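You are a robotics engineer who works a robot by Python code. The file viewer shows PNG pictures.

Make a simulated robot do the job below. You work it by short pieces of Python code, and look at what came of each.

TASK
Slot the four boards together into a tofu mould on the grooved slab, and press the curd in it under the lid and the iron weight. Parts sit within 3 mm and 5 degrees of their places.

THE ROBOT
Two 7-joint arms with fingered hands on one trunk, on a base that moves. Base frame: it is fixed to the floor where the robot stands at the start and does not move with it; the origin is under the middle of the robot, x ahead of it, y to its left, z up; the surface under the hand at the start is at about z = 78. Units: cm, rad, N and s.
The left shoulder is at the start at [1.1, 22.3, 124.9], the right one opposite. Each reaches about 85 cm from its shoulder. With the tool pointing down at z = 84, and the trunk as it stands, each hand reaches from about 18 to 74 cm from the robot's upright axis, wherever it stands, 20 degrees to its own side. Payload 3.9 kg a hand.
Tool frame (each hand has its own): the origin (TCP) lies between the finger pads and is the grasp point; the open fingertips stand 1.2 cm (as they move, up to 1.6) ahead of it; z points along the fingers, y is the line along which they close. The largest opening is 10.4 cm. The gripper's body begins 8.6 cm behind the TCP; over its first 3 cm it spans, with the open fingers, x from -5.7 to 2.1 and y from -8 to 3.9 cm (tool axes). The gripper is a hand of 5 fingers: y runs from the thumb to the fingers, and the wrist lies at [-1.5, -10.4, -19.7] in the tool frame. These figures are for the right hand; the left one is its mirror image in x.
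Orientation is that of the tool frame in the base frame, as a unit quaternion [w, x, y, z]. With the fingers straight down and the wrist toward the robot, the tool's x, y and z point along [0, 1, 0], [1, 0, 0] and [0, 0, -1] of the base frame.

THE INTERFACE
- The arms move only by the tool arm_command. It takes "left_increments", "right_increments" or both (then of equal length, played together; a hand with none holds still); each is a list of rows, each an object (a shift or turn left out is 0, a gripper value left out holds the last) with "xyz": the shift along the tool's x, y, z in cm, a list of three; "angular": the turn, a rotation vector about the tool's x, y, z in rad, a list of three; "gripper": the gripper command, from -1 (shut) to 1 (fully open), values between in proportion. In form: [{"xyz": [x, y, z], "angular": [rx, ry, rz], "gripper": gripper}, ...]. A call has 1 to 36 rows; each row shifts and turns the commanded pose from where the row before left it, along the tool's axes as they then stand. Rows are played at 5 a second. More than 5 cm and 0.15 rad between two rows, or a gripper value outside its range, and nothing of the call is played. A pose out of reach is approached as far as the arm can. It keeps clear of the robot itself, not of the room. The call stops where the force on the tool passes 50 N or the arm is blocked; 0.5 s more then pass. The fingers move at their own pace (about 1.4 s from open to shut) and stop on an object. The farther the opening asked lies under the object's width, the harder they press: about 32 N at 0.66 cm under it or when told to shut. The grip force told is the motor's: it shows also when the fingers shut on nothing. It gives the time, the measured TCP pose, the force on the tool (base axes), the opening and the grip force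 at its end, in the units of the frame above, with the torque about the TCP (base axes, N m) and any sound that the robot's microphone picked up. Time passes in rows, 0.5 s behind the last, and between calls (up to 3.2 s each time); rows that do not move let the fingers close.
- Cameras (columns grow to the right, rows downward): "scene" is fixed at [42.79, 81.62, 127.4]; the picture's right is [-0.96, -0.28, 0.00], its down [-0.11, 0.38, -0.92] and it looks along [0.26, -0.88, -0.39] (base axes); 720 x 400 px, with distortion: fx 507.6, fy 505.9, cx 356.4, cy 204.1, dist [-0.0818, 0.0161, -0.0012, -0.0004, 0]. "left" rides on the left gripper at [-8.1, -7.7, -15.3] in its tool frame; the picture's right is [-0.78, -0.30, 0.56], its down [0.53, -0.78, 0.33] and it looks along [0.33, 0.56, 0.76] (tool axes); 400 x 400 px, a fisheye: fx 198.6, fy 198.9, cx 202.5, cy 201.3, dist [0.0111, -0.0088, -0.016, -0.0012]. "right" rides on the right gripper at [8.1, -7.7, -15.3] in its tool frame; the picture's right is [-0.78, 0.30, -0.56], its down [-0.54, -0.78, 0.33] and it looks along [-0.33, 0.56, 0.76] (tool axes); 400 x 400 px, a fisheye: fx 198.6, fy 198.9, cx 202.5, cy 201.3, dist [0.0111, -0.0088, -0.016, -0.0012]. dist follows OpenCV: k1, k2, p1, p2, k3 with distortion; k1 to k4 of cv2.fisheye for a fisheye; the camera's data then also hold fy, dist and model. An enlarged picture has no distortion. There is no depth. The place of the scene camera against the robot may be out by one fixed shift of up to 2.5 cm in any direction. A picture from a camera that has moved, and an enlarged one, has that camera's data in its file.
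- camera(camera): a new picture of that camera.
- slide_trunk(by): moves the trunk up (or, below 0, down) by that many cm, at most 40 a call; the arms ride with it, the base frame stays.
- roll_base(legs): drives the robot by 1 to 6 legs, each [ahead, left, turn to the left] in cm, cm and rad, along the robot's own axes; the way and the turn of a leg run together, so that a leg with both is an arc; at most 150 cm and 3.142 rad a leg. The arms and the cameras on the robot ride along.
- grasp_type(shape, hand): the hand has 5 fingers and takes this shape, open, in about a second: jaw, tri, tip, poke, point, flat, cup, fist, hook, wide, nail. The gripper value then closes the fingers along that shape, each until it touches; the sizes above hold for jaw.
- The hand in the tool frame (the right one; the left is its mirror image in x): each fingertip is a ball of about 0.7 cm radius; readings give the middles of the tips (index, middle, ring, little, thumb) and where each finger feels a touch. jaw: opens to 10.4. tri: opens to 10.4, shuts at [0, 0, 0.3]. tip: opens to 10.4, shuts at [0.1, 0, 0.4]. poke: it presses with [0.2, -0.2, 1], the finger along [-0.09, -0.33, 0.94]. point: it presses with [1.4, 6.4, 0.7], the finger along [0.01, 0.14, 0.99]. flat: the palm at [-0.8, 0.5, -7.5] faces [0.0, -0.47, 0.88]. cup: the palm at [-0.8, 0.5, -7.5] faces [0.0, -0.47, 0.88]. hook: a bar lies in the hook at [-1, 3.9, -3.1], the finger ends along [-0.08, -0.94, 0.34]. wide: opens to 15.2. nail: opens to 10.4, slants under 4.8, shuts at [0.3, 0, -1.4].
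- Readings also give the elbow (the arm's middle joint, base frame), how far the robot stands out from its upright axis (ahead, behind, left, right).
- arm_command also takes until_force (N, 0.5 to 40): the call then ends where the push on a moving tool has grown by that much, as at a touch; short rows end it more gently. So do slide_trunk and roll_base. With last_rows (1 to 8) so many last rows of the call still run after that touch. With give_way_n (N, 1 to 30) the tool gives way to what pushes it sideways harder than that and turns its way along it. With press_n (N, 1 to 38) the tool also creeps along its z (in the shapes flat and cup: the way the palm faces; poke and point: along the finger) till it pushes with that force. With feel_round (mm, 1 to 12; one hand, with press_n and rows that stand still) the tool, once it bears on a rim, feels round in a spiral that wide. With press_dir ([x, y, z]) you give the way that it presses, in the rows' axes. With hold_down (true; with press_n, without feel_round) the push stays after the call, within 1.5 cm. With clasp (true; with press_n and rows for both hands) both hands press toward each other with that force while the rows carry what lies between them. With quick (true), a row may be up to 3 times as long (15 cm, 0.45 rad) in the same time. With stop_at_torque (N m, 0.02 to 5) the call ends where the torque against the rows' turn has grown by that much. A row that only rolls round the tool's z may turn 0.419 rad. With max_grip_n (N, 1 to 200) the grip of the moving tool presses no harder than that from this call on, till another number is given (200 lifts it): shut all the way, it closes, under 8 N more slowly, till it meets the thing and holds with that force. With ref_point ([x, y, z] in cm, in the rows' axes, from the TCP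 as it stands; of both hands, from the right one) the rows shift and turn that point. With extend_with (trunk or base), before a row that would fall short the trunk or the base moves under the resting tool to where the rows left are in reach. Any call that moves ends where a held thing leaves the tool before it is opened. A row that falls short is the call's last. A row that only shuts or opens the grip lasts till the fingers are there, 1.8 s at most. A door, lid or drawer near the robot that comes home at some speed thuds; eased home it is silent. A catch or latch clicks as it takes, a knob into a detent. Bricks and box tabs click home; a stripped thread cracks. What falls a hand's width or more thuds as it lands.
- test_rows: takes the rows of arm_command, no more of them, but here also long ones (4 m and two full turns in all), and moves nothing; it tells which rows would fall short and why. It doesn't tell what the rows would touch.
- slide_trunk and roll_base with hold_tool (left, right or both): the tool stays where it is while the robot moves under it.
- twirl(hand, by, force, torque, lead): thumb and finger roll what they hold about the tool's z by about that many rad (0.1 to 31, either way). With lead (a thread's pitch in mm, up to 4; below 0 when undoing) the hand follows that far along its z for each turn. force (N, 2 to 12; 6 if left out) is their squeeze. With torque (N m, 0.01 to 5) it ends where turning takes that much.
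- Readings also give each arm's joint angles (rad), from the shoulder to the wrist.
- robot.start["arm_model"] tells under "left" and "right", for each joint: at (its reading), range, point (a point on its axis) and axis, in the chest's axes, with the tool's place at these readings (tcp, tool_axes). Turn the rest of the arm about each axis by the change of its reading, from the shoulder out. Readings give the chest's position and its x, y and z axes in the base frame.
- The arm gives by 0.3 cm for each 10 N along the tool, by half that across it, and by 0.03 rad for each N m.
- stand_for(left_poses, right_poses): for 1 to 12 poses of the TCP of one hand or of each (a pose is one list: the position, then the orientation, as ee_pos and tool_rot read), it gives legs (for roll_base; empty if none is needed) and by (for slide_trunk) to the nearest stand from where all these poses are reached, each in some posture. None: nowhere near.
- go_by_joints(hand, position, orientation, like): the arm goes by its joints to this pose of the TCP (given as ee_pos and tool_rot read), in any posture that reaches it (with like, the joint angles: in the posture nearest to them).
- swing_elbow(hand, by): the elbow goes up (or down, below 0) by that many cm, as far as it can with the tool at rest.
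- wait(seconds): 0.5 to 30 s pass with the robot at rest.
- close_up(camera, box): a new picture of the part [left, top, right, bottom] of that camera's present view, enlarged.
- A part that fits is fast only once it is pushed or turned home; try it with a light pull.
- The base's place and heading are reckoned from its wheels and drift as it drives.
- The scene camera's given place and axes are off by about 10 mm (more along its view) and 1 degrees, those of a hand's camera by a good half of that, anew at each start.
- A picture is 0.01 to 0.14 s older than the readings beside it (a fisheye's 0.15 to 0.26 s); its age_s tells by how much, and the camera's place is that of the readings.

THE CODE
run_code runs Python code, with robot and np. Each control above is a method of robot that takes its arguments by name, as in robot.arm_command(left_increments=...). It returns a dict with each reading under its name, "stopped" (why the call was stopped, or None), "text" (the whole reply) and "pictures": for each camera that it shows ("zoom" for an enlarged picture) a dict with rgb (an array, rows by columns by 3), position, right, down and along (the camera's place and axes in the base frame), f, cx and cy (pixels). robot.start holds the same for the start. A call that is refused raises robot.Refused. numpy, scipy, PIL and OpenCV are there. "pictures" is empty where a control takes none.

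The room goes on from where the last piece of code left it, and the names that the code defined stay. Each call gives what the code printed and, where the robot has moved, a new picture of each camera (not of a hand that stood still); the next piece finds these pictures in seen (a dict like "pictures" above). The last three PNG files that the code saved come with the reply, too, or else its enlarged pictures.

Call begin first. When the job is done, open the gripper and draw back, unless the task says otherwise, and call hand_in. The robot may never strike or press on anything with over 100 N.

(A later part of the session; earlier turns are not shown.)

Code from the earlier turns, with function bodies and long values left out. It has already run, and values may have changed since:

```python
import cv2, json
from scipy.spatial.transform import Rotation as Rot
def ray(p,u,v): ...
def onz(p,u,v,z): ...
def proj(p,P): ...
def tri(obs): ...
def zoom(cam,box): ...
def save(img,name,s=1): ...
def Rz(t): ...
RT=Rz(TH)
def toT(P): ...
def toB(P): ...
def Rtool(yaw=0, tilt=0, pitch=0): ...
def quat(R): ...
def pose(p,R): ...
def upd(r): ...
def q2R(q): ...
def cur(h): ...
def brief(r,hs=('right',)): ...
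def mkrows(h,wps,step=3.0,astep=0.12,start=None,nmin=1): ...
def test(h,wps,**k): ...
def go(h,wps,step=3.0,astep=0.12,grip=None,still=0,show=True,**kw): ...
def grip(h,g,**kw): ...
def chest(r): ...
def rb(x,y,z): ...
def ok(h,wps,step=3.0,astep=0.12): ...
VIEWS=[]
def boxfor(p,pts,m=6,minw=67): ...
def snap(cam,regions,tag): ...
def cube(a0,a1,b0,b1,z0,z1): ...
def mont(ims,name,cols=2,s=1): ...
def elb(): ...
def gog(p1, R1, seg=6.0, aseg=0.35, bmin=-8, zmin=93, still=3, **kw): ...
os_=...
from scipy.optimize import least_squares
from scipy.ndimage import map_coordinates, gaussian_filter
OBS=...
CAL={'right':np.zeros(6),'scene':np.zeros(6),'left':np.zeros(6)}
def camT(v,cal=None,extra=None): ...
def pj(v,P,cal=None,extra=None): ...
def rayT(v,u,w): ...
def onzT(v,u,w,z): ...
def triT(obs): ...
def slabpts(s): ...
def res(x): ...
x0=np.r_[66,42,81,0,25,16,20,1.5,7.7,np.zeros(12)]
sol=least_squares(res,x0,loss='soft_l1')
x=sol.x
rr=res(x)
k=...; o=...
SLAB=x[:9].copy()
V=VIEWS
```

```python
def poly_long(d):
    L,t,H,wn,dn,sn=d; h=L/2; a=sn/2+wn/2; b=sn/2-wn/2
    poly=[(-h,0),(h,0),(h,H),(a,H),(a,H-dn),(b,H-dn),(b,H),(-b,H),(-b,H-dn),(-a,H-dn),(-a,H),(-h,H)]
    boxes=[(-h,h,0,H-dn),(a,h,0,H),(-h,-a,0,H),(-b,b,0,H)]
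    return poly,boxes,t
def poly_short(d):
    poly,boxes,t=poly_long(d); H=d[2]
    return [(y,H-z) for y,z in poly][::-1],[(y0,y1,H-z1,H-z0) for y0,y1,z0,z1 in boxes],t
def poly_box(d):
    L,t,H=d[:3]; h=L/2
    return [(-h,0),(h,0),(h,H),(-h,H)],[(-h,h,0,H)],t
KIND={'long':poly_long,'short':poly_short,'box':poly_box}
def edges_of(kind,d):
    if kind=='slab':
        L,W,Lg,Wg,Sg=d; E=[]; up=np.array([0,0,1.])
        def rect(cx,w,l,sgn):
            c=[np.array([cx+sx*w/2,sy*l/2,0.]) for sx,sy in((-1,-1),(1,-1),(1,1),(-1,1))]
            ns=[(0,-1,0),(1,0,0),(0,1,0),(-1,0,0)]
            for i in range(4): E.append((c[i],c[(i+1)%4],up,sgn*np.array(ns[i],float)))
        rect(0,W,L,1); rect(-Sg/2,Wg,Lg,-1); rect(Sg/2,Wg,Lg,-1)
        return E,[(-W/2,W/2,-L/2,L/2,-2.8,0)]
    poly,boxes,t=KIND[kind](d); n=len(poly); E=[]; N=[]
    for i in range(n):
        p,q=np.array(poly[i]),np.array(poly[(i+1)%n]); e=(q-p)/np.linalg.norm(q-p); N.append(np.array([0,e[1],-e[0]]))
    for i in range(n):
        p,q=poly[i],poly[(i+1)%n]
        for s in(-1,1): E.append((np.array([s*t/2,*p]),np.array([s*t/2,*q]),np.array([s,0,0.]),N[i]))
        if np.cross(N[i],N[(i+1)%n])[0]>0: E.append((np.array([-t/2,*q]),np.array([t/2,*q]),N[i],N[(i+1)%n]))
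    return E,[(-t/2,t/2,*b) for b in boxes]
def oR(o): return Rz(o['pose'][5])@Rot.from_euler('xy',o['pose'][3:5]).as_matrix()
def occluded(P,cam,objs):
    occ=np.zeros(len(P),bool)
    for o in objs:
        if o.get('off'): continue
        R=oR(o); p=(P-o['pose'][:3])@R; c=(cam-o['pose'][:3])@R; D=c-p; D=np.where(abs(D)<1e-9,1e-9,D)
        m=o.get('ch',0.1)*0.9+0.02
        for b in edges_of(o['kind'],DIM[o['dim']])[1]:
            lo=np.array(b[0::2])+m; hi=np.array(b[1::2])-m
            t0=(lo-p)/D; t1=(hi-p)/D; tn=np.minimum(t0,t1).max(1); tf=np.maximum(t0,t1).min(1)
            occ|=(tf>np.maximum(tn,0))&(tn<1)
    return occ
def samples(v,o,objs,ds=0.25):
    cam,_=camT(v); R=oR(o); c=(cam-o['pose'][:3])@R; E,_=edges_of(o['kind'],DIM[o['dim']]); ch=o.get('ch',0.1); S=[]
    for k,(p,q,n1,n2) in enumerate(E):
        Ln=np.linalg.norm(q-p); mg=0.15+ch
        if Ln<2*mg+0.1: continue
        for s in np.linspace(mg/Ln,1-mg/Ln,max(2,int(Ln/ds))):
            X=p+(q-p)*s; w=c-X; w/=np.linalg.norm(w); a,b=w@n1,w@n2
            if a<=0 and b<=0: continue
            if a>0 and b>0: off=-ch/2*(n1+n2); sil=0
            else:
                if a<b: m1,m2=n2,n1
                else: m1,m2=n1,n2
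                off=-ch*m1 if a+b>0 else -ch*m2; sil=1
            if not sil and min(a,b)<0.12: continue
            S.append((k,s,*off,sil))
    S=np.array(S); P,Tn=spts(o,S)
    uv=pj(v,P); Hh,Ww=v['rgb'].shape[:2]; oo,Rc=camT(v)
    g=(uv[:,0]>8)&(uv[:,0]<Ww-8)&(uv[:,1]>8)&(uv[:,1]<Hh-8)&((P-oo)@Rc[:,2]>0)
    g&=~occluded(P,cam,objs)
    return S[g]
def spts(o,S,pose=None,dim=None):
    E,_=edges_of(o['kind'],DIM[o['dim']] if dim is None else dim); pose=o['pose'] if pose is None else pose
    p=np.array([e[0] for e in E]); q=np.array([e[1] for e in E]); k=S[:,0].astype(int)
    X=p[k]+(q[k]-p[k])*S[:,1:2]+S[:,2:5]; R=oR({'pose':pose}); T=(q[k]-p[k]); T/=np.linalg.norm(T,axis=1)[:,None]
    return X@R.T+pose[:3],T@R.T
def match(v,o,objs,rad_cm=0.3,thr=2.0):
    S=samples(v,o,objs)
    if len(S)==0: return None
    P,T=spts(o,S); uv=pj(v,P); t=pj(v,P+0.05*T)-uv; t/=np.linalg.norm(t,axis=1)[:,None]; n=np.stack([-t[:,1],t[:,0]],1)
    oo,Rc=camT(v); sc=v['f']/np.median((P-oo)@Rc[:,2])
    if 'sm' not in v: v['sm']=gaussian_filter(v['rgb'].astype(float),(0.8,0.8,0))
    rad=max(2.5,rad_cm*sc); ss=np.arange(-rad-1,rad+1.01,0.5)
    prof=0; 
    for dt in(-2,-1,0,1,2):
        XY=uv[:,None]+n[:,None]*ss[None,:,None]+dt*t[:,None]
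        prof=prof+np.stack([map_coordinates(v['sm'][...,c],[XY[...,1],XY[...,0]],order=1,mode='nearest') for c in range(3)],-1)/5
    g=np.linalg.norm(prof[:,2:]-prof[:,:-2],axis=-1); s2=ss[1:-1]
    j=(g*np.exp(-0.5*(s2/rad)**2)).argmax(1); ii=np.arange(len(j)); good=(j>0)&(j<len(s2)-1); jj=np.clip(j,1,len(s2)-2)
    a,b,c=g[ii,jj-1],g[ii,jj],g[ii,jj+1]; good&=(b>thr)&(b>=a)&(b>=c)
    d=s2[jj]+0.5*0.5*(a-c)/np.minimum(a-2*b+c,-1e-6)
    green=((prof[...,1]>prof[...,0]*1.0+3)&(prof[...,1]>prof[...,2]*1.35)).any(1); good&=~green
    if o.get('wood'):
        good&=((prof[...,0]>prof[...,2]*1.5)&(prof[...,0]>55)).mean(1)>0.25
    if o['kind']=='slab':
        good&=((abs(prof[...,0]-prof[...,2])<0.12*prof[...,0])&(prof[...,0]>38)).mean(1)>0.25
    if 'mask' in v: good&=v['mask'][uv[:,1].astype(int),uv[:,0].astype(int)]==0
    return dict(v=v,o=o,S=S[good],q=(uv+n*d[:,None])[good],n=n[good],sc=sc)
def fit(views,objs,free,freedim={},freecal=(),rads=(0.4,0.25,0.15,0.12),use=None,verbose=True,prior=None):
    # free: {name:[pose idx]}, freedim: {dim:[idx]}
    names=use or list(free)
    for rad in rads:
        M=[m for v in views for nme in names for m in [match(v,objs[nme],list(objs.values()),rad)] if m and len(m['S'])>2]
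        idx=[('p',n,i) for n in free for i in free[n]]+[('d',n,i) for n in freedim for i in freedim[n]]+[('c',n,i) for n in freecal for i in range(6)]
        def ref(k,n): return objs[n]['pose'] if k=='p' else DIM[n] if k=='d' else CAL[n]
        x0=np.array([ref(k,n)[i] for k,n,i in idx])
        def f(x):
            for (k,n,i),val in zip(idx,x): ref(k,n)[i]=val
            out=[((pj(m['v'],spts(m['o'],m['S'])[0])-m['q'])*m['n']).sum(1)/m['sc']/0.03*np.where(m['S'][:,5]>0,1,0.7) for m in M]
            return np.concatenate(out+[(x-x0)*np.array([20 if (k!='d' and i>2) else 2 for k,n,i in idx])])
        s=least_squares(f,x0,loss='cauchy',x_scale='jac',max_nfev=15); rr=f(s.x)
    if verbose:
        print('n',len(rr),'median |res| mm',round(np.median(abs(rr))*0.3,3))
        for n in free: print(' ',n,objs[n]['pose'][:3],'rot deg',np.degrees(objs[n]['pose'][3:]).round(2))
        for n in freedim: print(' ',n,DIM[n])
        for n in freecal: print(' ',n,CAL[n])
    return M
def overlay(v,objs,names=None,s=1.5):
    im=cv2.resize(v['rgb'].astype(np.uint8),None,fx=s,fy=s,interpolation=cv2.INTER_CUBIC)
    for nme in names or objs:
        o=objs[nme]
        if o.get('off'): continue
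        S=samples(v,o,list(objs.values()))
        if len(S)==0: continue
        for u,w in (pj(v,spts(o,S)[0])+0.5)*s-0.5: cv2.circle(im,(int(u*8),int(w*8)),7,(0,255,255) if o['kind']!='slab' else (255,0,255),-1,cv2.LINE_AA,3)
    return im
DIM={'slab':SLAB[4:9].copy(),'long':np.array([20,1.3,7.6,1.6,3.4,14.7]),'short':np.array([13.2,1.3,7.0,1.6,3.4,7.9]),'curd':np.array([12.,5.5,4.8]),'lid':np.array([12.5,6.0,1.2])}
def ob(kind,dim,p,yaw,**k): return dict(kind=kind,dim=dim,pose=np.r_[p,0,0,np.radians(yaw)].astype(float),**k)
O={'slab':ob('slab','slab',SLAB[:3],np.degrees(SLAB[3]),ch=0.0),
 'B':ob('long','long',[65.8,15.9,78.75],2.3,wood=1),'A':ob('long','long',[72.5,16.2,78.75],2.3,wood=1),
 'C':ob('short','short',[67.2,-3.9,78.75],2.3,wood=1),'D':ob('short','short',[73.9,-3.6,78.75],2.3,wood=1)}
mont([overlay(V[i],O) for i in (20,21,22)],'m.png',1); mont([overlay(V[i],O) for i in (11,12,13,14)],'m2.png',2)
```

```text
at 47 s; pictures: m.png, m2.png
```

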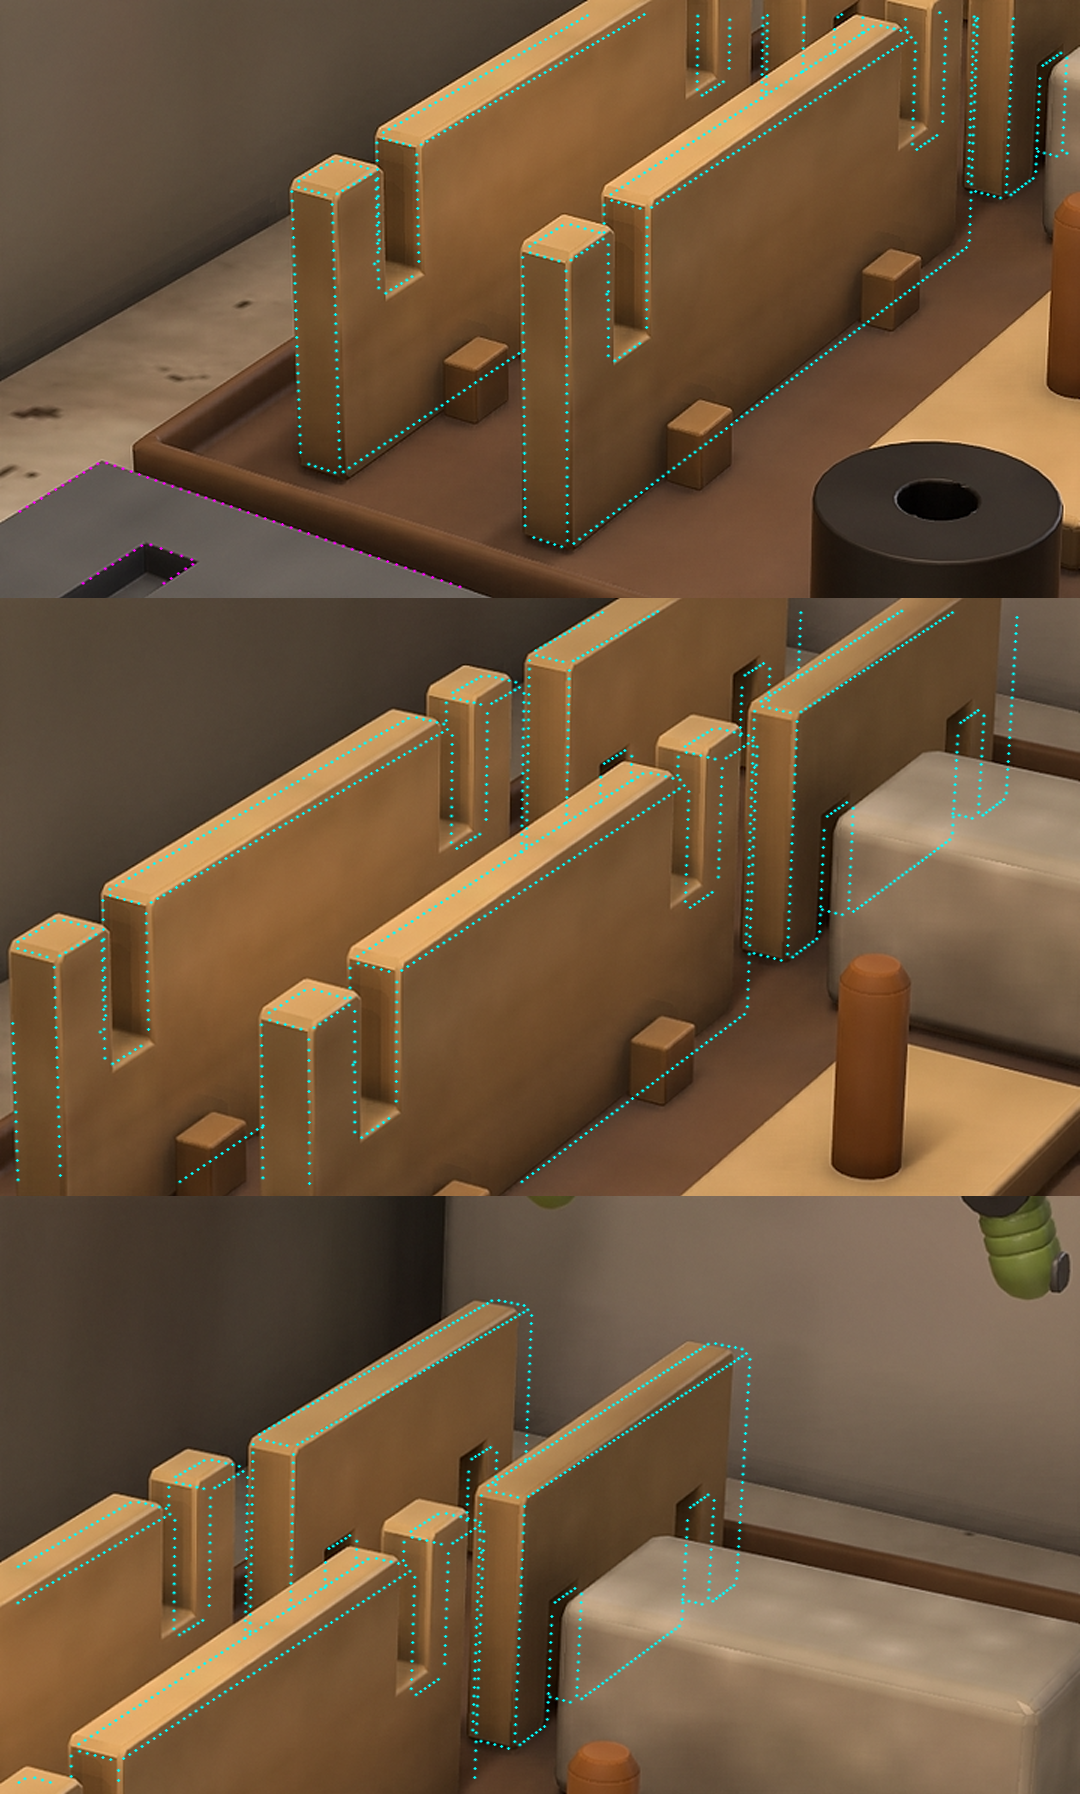

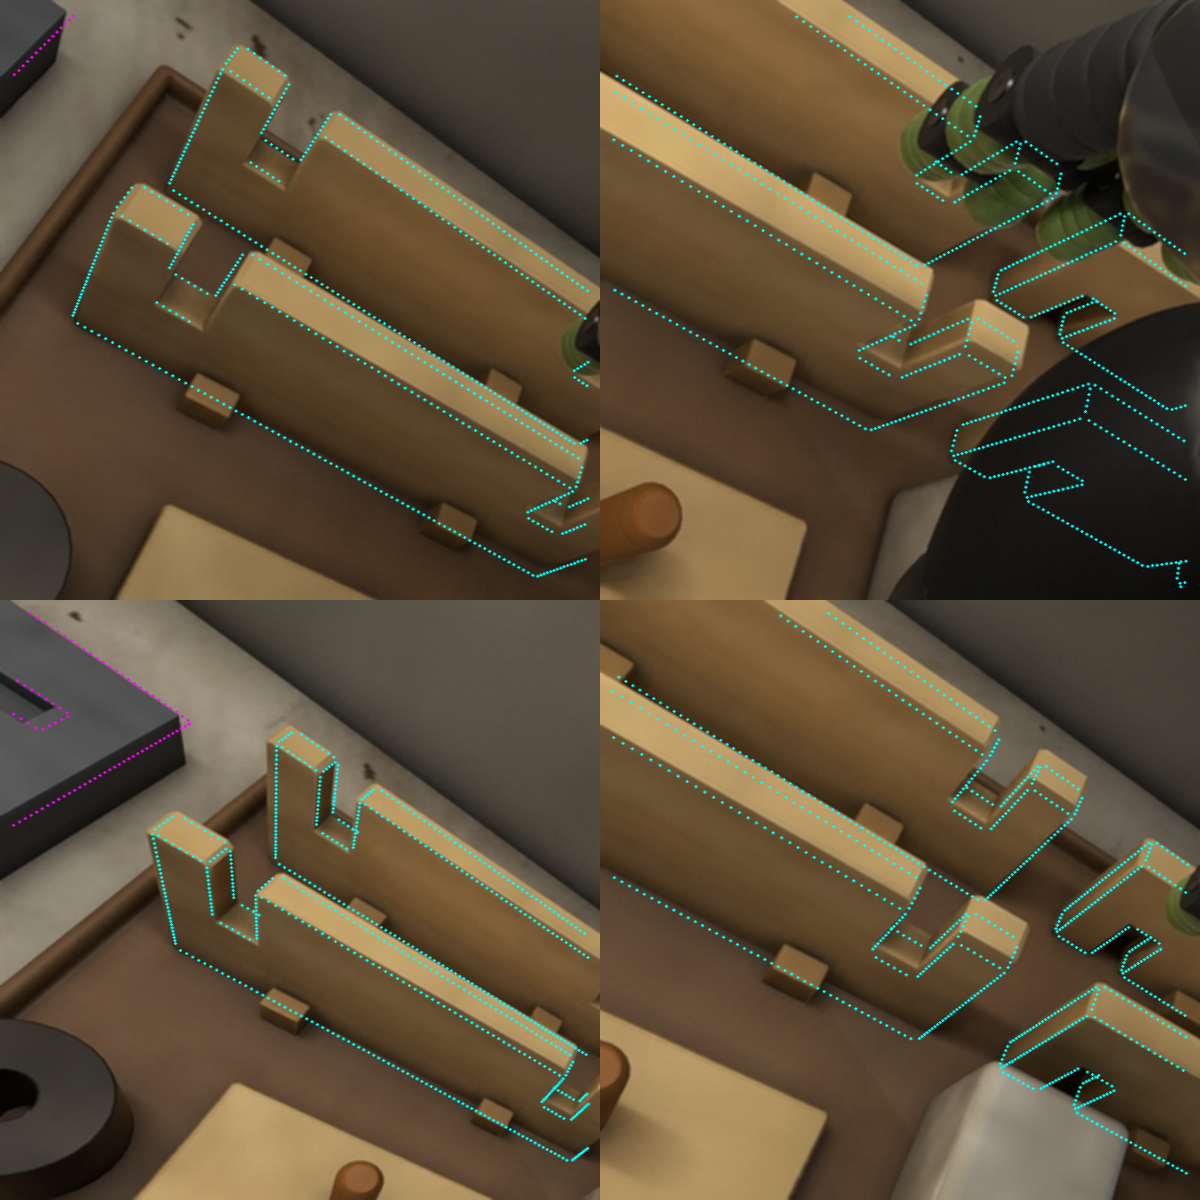

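```python
for nm,u,w,z in [('curd BFL',487,333,78.75),('curd BKL',174,270,78.75),('TFL',494,203,83.6),('TKL',176,139,83.6),('TFR',549,151,83.6),('TKR',243,85,83.6)]:
    print(nm,onzT(V[24],u,w,z))
for nm,u,w in [('lid',260/1.2,108/1.2),('lid',417/1.2,180/1.2),('lid',386/1.2,246/1.2),('lid',200/1.2,180/1.2)]:
    print(nm,onzT(V[15],u,w,79.95))
print('lid scene',onzT(V[23],498,156,79.95),onzT(V[23],390,266,79.95),onzT(V[23],390,290,78.75))
O['A']['pose'][5]=O['B']['pose'][5]=O['C']['pose'][5]=O['D']['pose'][5]=np.radians(3.2)
O['A']['pose'][0]+=0.15;O['B']['pose'][0]+=0.15;O['C']['pose'][0]+=0.15;O['D']['pose'][0]+=0.15
DIM['long'][2]=7.7; DIM['short'][0]=13
vs=[V[i] for i in (1,2,3,4,5,6,7,8,9,10,11,12,13,14,18,19,20,21,22)]
M=fit([V[i] for i in (11,12,13,14,20,21,22)],O,{'A':[0,1,2,3,4,5],'B':[0,1,2,4,5]},{'long':range(6)})
M=fit(vs,O,{'slab':[0,1,2,5],'A':[0,1,2,4,5],'B':[0,1,2,4,5]},{'long':range(6),'slab':range(5)},freecal=('right','scene'),rads=(0.4,0.3,0.2,0.15,0.12))
for m in M:
    rr=((pj(m['v'],spts(m['o'],m['S'])[0])-m['q'])*m['n']).sum(1)/m['sc']; print(m['v']['tag'],m['o']['kind'],len(rr),round(np.median(abs(rr))*10,2),end=' | ')
mont([overlay(V[i],O) for i in (20,21)],'m.png',1); mont([overlay(V[i],O) for i in (11,12,13,14)],'m2.png',2)
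```

```text
curd BFL [52.184  3.03  78.75 ]
curd BKL [63.781  4.963 78.75 ]
TFL [52.485  2.711 83.6  ]
TKL [64.373  4.178 83.6  ]
TFR [52.781 -2.72  83.6  ]
TKR [64.919 -1.925 83.6  ]
lid [60.33  20.044 79.95 ]
lid [61.177  7.534 79.95 ]
lid [55.39   7.083 79.95 ]
lid [54.399 19.563 79.95 ]
lid scene [55.499  6.788 79.95 ] [54.435 19.574 79.95 ] [54.366 19.589 78.75 ]
n 2885 median |res| mm 0.121
  A [72.646 16.317 78.587] rot deg [ 0.01 -0.26  4.17]
  B [66.097 15.869 78.664] rot deg [ 0.   -0.95  4.04]
  long [20.176  1.487  7.948  1.62   3.621 14.54 ]
n 6134 median |res| mm 0.095
  slab [65.651 44.187 80.893] rot deg [0.   0.   1.56]
  A [72.465 16.284 78.887] rot deg [ 0.01 -0.25  4.14]
  B [66.012 15.839 78.834] rot deg [ 0.   -0.63  4.14]
  long [20.043  1.486  7.811  1.61   3.569 14.477]
  slab [25.342 16.233 20.495  1.577  7.919]
  right [ 0.372  0.272 -0.934  0.     0.01  -0.003]
  scene [-0.496  2.241 -1.436  0.02  -0.031 -0.006]
slab1 slab 311 0.11 | slab1 long 12 0.21 | slab1 long 31 0.15 | slab1 slab 380 0.13 | slab2 slab 137 0.11 | slab2 long 15 0.57 | slab2 slab 300 0.13 | slab3 slab 210 0.11 | slab3 slab 291 0.17 | slab4 slab 160 0.17 | slab4 long 12 0.44 | slab4 long 30 0.35 | slab4 slab 300 0.12 | slab5 slab 206 0.36 | slab5 long 17 0.33 | slab5 long 19 0.35 | slab5 slab 337 0.12 | lb1 long 220 0.22 | lb1 long 237 0.08 | lb1 long 87 0.25 | lb1 long 186 0.09 | lb2 slab 26 0.79 | lb2 long 197 0.19 | lb2 long 275 0.1 | lb2 long 180 0.16 | lb2 long 189 0.06 | scene0 slab 102 0.05 | scene0 long 32 0.19 | scene0 long 46 0.1 | scene0 slab 118 0.05 | scene0 slab 8 0.08 | scene0 long 233 0.09 | scene0 long 327 0.07 | scene0 long 253 0.07 | scene0 long 295 0.07 | scene0 long 122 0.09 | scene0 long 196 0.05 |
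at 47 s; pictures: m.png, m2.png
```

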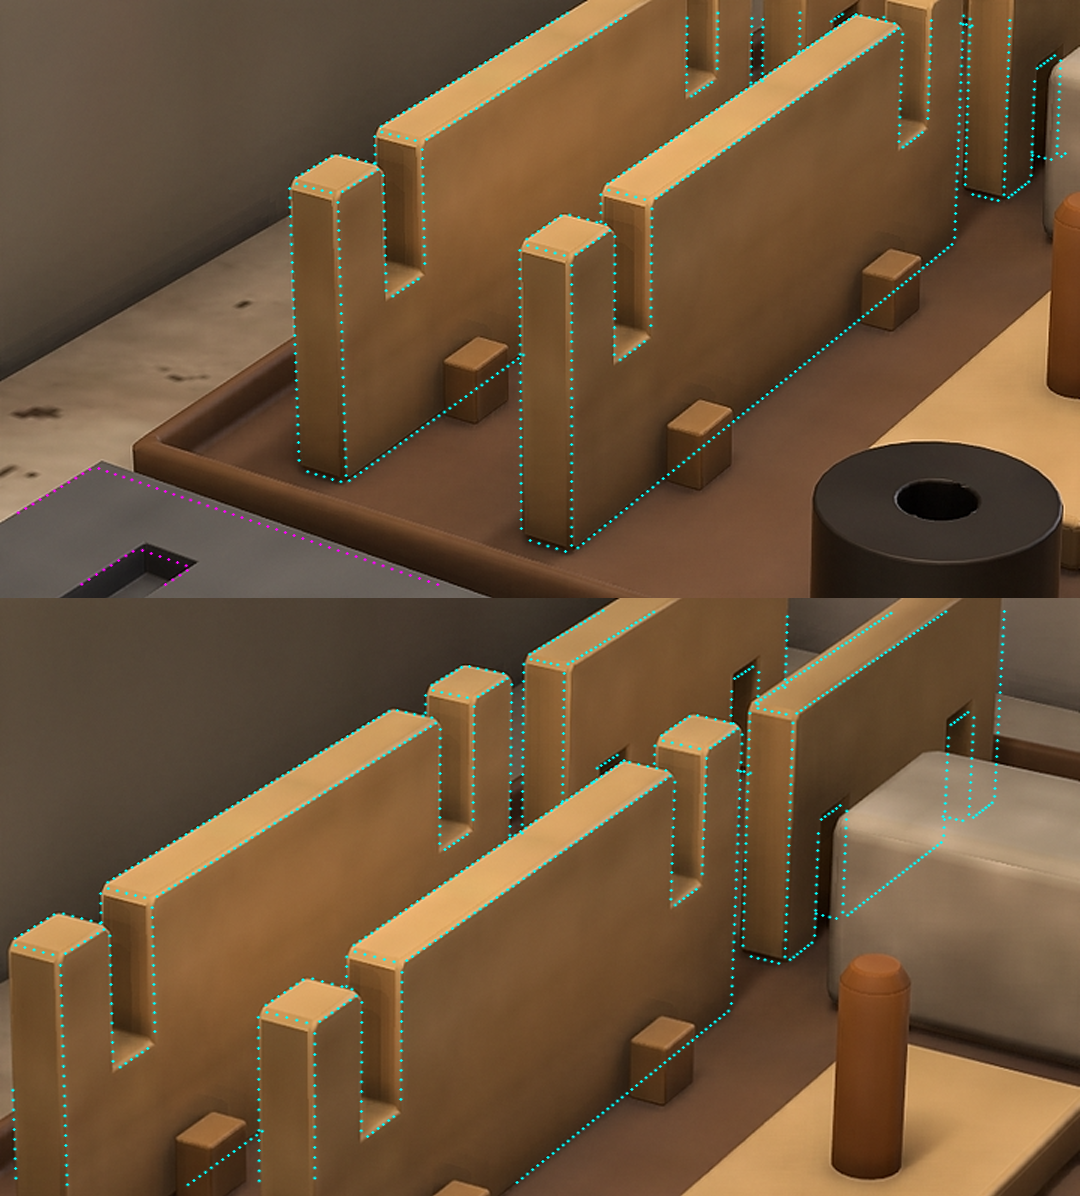

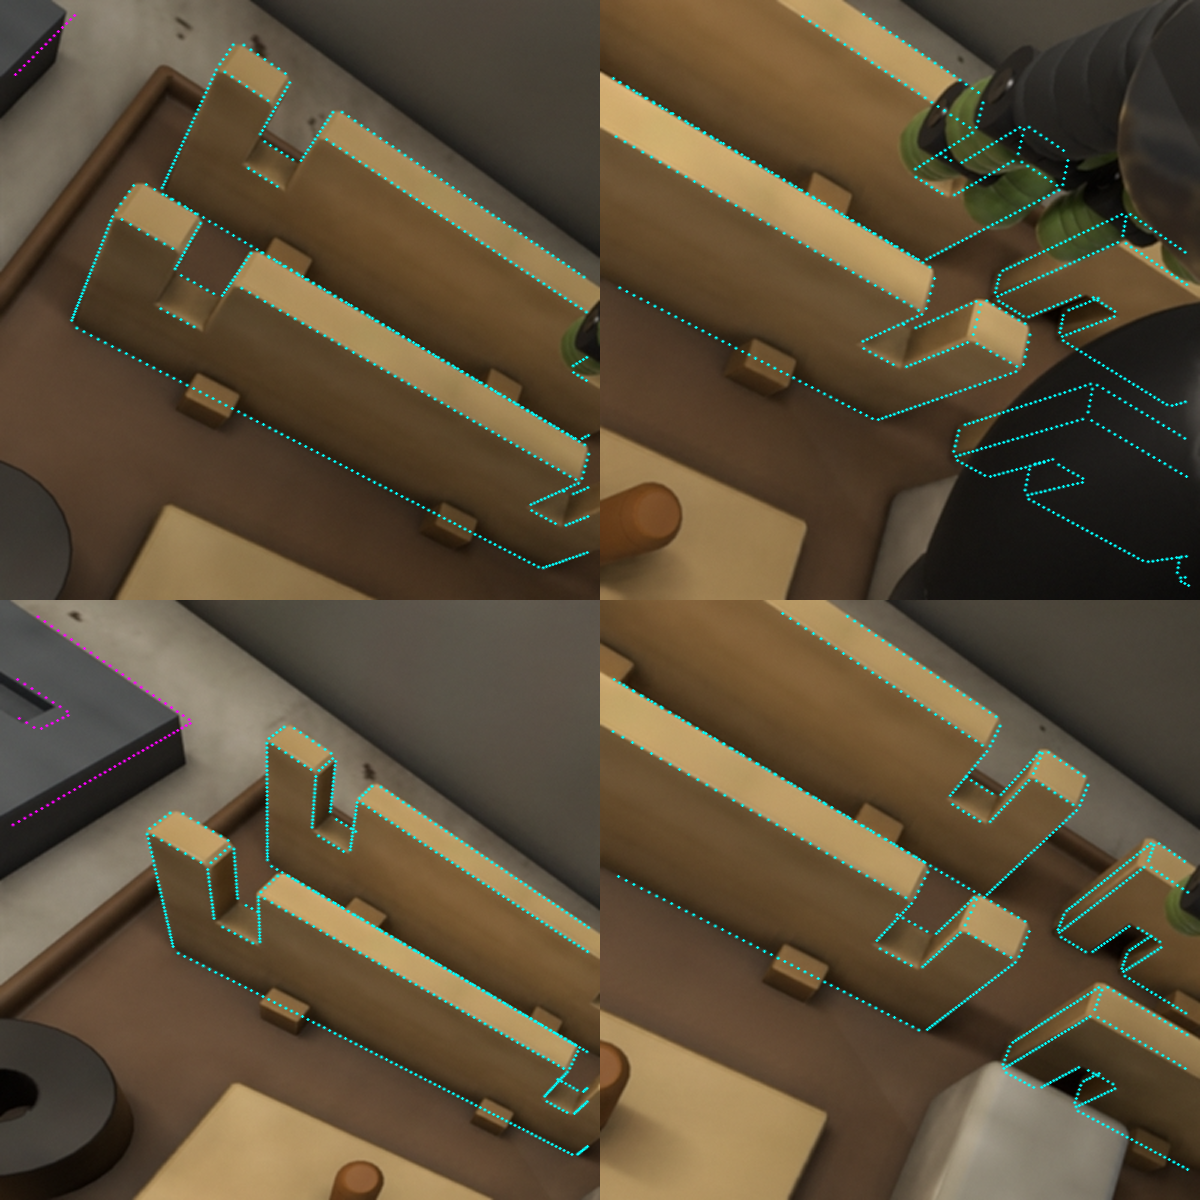

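```python
def crop(v,x0,y0,x1,y1,s=6):
    return cv2.resize(v['rgb'][y0:y1,x0:x1].astype(np.uint8),None,fx=s,fy=s,interpolation=cv2.INTER_CUBIC)
mont([crop(V[20],330,125,450,255),crop(V[20],330,270,450,399)],'m.png',2)
mont([crop(V[18],460,150,580,250),crop(V[22],290,190,410,399,4)],'m2.png',2)
```

```text
at 47 s; pictures: m.png, m2.png
```

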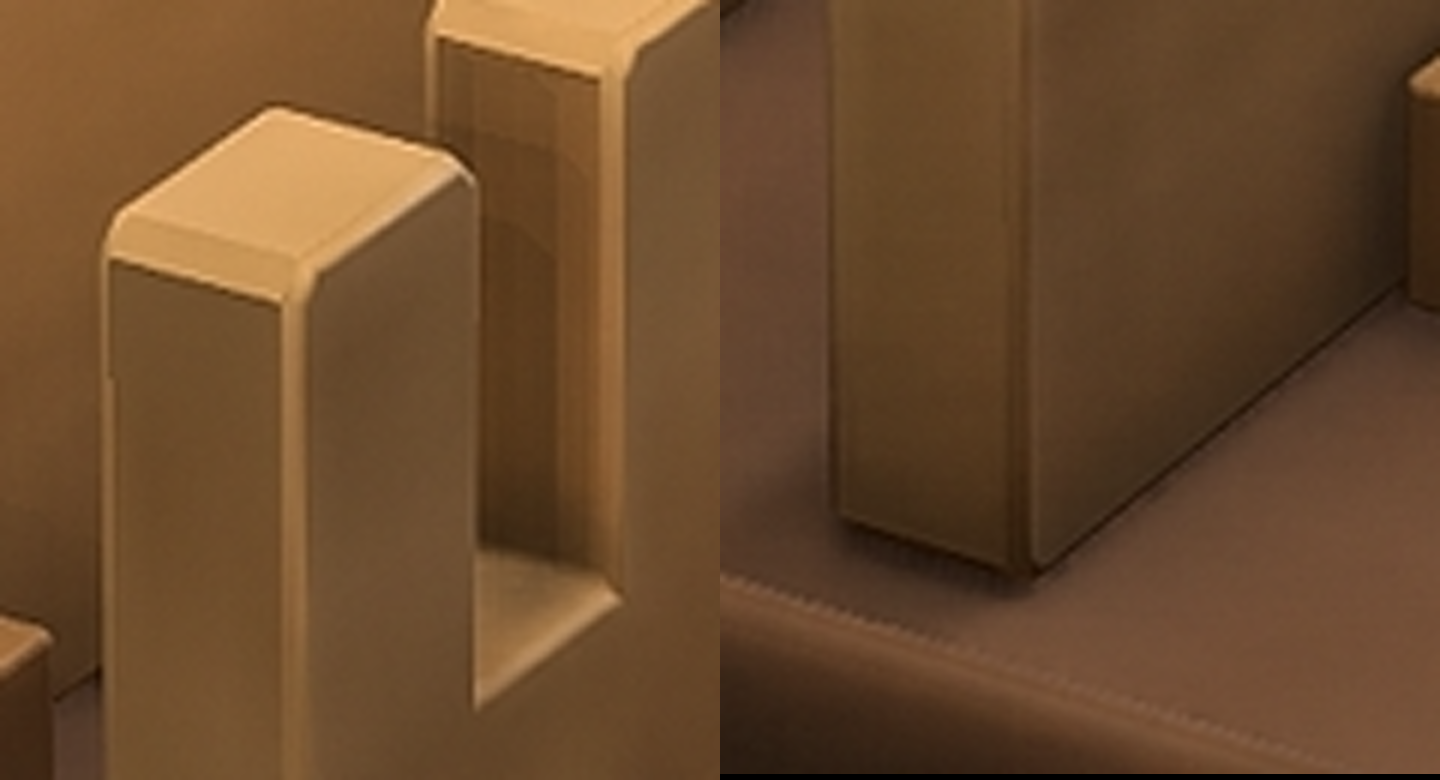

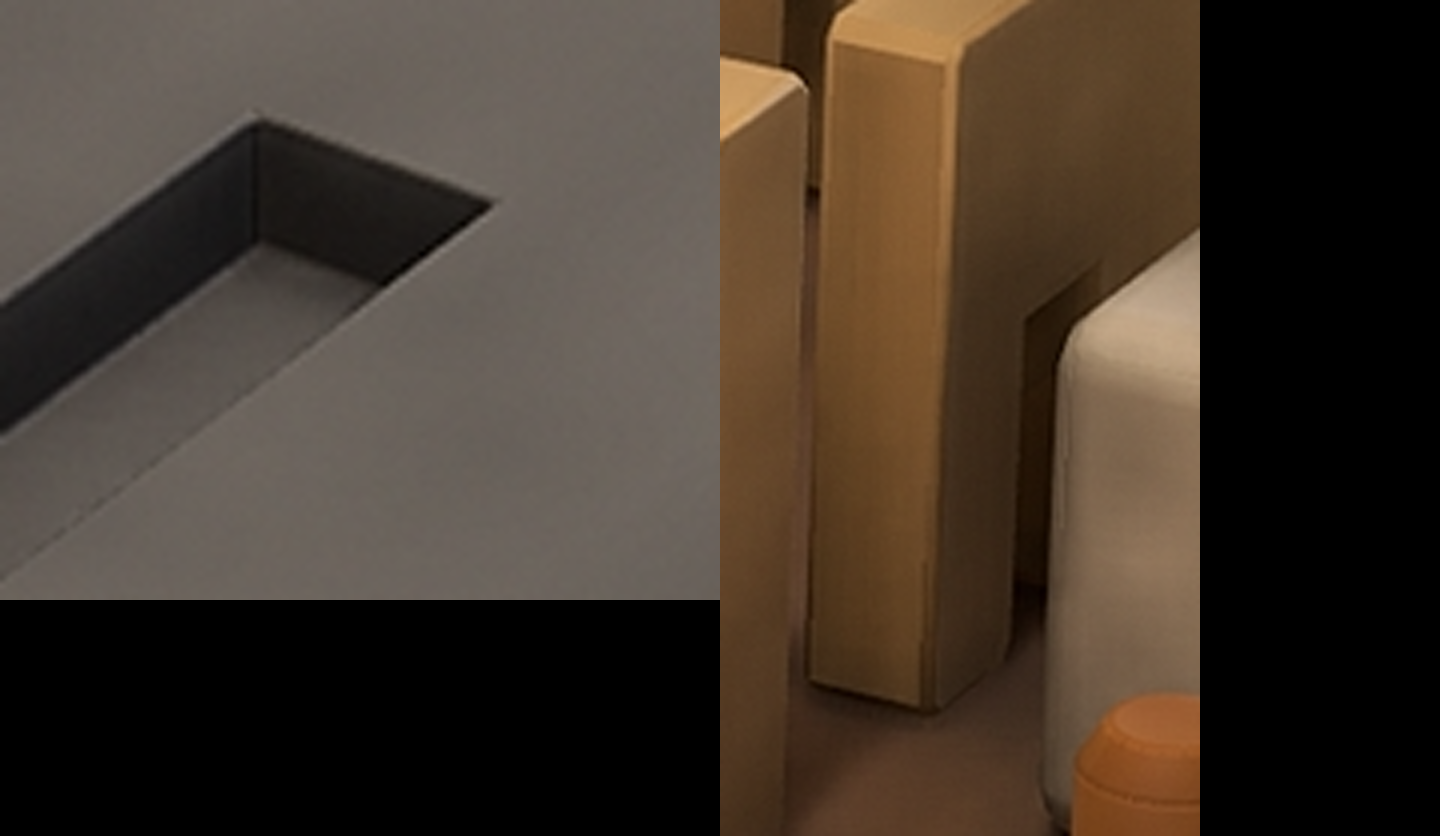

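```python
EX={}
def camT(v,cal=None,extra=None):
    c=(cal or CAL)[v['cam']]
    if 'R0' not in v:
        R=RT.T@np.stack([v['right'],v['down'],v['along']],1); U,_,Vt=np.linalg.svd(R); v['R0']=U@Vt; v['o0']=toT(v['position'])
    R=v['R0']; o=v['o0']+R@c[:3]; R=R@Rot.from_rotvec(c[3:]).as_matrix()
    if v['cam']!='scene' and v['tag'] in EX:
        e=EX[v['tag']]; Q=Rot.from_rotvec(e[3:]).as_matrix(); t=v['tcp'][0]
        o=t+e[:3]+Q@(o-t); R=Q@R
    return o,R
def fit(views,objs,free,freedim={},freecal=(),freeex=(),rads=(0.4,0.25,0.15,0.12),use=None,verbose=True,exw=(30,500)):
    names=use or list(free)
    for t in freeex: EX.setdefault(t,np.zeros(6))
    for rad in rads:
        M=[m for v in views for nme in names for m in [match(v,objs[nme],list(objs.values()),rad)] if m and len(m['S'])>2]
        idx=[('p',n,i) for n in free for i in free[n]]+[('d',n,i) for n in freedim for i in freedim[n]]+[('c',n,i) for n in freecal for i in range(6)]+[('e',n,i) for n in freeex for i in range(6)]
        def ref(k,n): return objs[n]['pose'] if k=='p' else DIM[n] if k=='d' else CAL[n] if k=='c' else EX[n]
        x0=np.array([ref(k,n)[i] for k,n,i in idx]); xp=np.array([0 if k=='e' else ref(k,n)[i] for k,n,i in idx])
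        W=np.array([(exw[0] if i<3 else exw[1]) if k=='e' else 20 if (k!='d' and i>2) else 2 for k,n,i in idx])
        def f(x):
            for (k,n,i),val in zip(idx,x): ref(k,n)[i]=val
            out=np.concatenate([((pj(m['v'],spts(m['o'],m['S'])[0])-m['q'])*m['n']).sum(1)/m['sc']/0.03*np.where(m['S'][:,5]>0,1,0.6) for m in M])
            return np.concatenate([np.sign(out)*np.sqrt(np.log1p(out**2)),(x-xp)*W])
        s=least_squares(f,x0,x_scale='jac',max_nfev=12); rr=f(s.x)
    if verbose:
        print('n',len(rr),'median |res| mm',round(np.median(abs(rr))*0.3,3))
        for n in free: print(' ',n,objs[n]['pose'][:3],'rot deg',np.degrees(objs[n]['pose'][3:]).round(2))
        for n in freedim: print(' ',n,DIM[n])
        for n in freecal: print(' ',n,CAL[n])
        for n in freeex: print(' ',n,EX[n][:3],np.degrees(EX[n][3:]).round(2))
    return M
O['curd']=ob('box','curd',[58.5,1.0,78.8],90+8,ch=0.35); DIM['curd'][:]=[12,5.7,4.8]
O['lid']=ob('box','lid',[57.8,13.5,78.8],4.3,ch=0.08); DIM['lid'][:]=[12.6,5.9,1.2]
vs=[V[i] for i in (0,1,2,3,4,5,6,7,8,9,10,11,12,13,14,15,17,18,19,20,21,22,23)]
tags=['slab1','slab2','slab3','slab4','slab5','lb1','lb2']
for i in (15,16,17): V[i]['tag']='lb2'
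import time; t0=time.time()
M=fit(vs,O,{'slab':[0,1,2,5],'A':[0,1,2,4,5],'B':[0,1,2,4,5]},{'long':range(6),'slab':range(5)},freecal=('right','scene'),freeex=tags,rads=(0.6,0.45,0.3,0.2,0.15))
print(time.time()-t0)
mont([overlay(V[i],O) for i in (20,23,24)],'m.png',1); mont([overlay(V[i],O) for i in (11,13,15,16,17,1)],'m2.png',3)
```

```text
n 8565 median |res| mm 0.058
  slab [65.655 44.166 81.093] rot deg [0.   0.   1.11]
  A [72.582 16.138 78.71 ] rot deg [0.01 0.26 3.69]
  B [66.13  15.726 78.706] rot deg [ 0.   -0.16  3.7 ]
  long [20.034  1.488  7.817  1.598  3.579 14.475]
  slab [25.048 16.018 20.264  1.558  7.81 ]
  right [ 0.604 -0.002 -0.69  -0.009  0.005  0.001]
  scene [-1.468  1.765 -1.299  0.015 -0.022 -0.009]
  slab1 [ 0.037  0.072 -0.079] [0.04 0.12 0.03]
  slab2 [-0.021 -0.078 -0.006] [-0.1   0.07 -0.01]
  slab3 [ 0.018  0.045 -0.018] [-0.11  0.06 -0.07]
  slab4 [-0.013  0.032  0.008] [ 0.27 -0.02 -0.24]
  slab5 [-0.018 -0.019  0.108] [-0.06 -0.09  0.04]
  lb1 [-0.014 -0.042  0.038] [ 0.1  -0.14  0.16]
  lb2 [ 0.011 -0.009 -0.051] [-0.07  0.12  0.05]
170.57567954063416
at 47 s; pictures: m.png, m2.png
```

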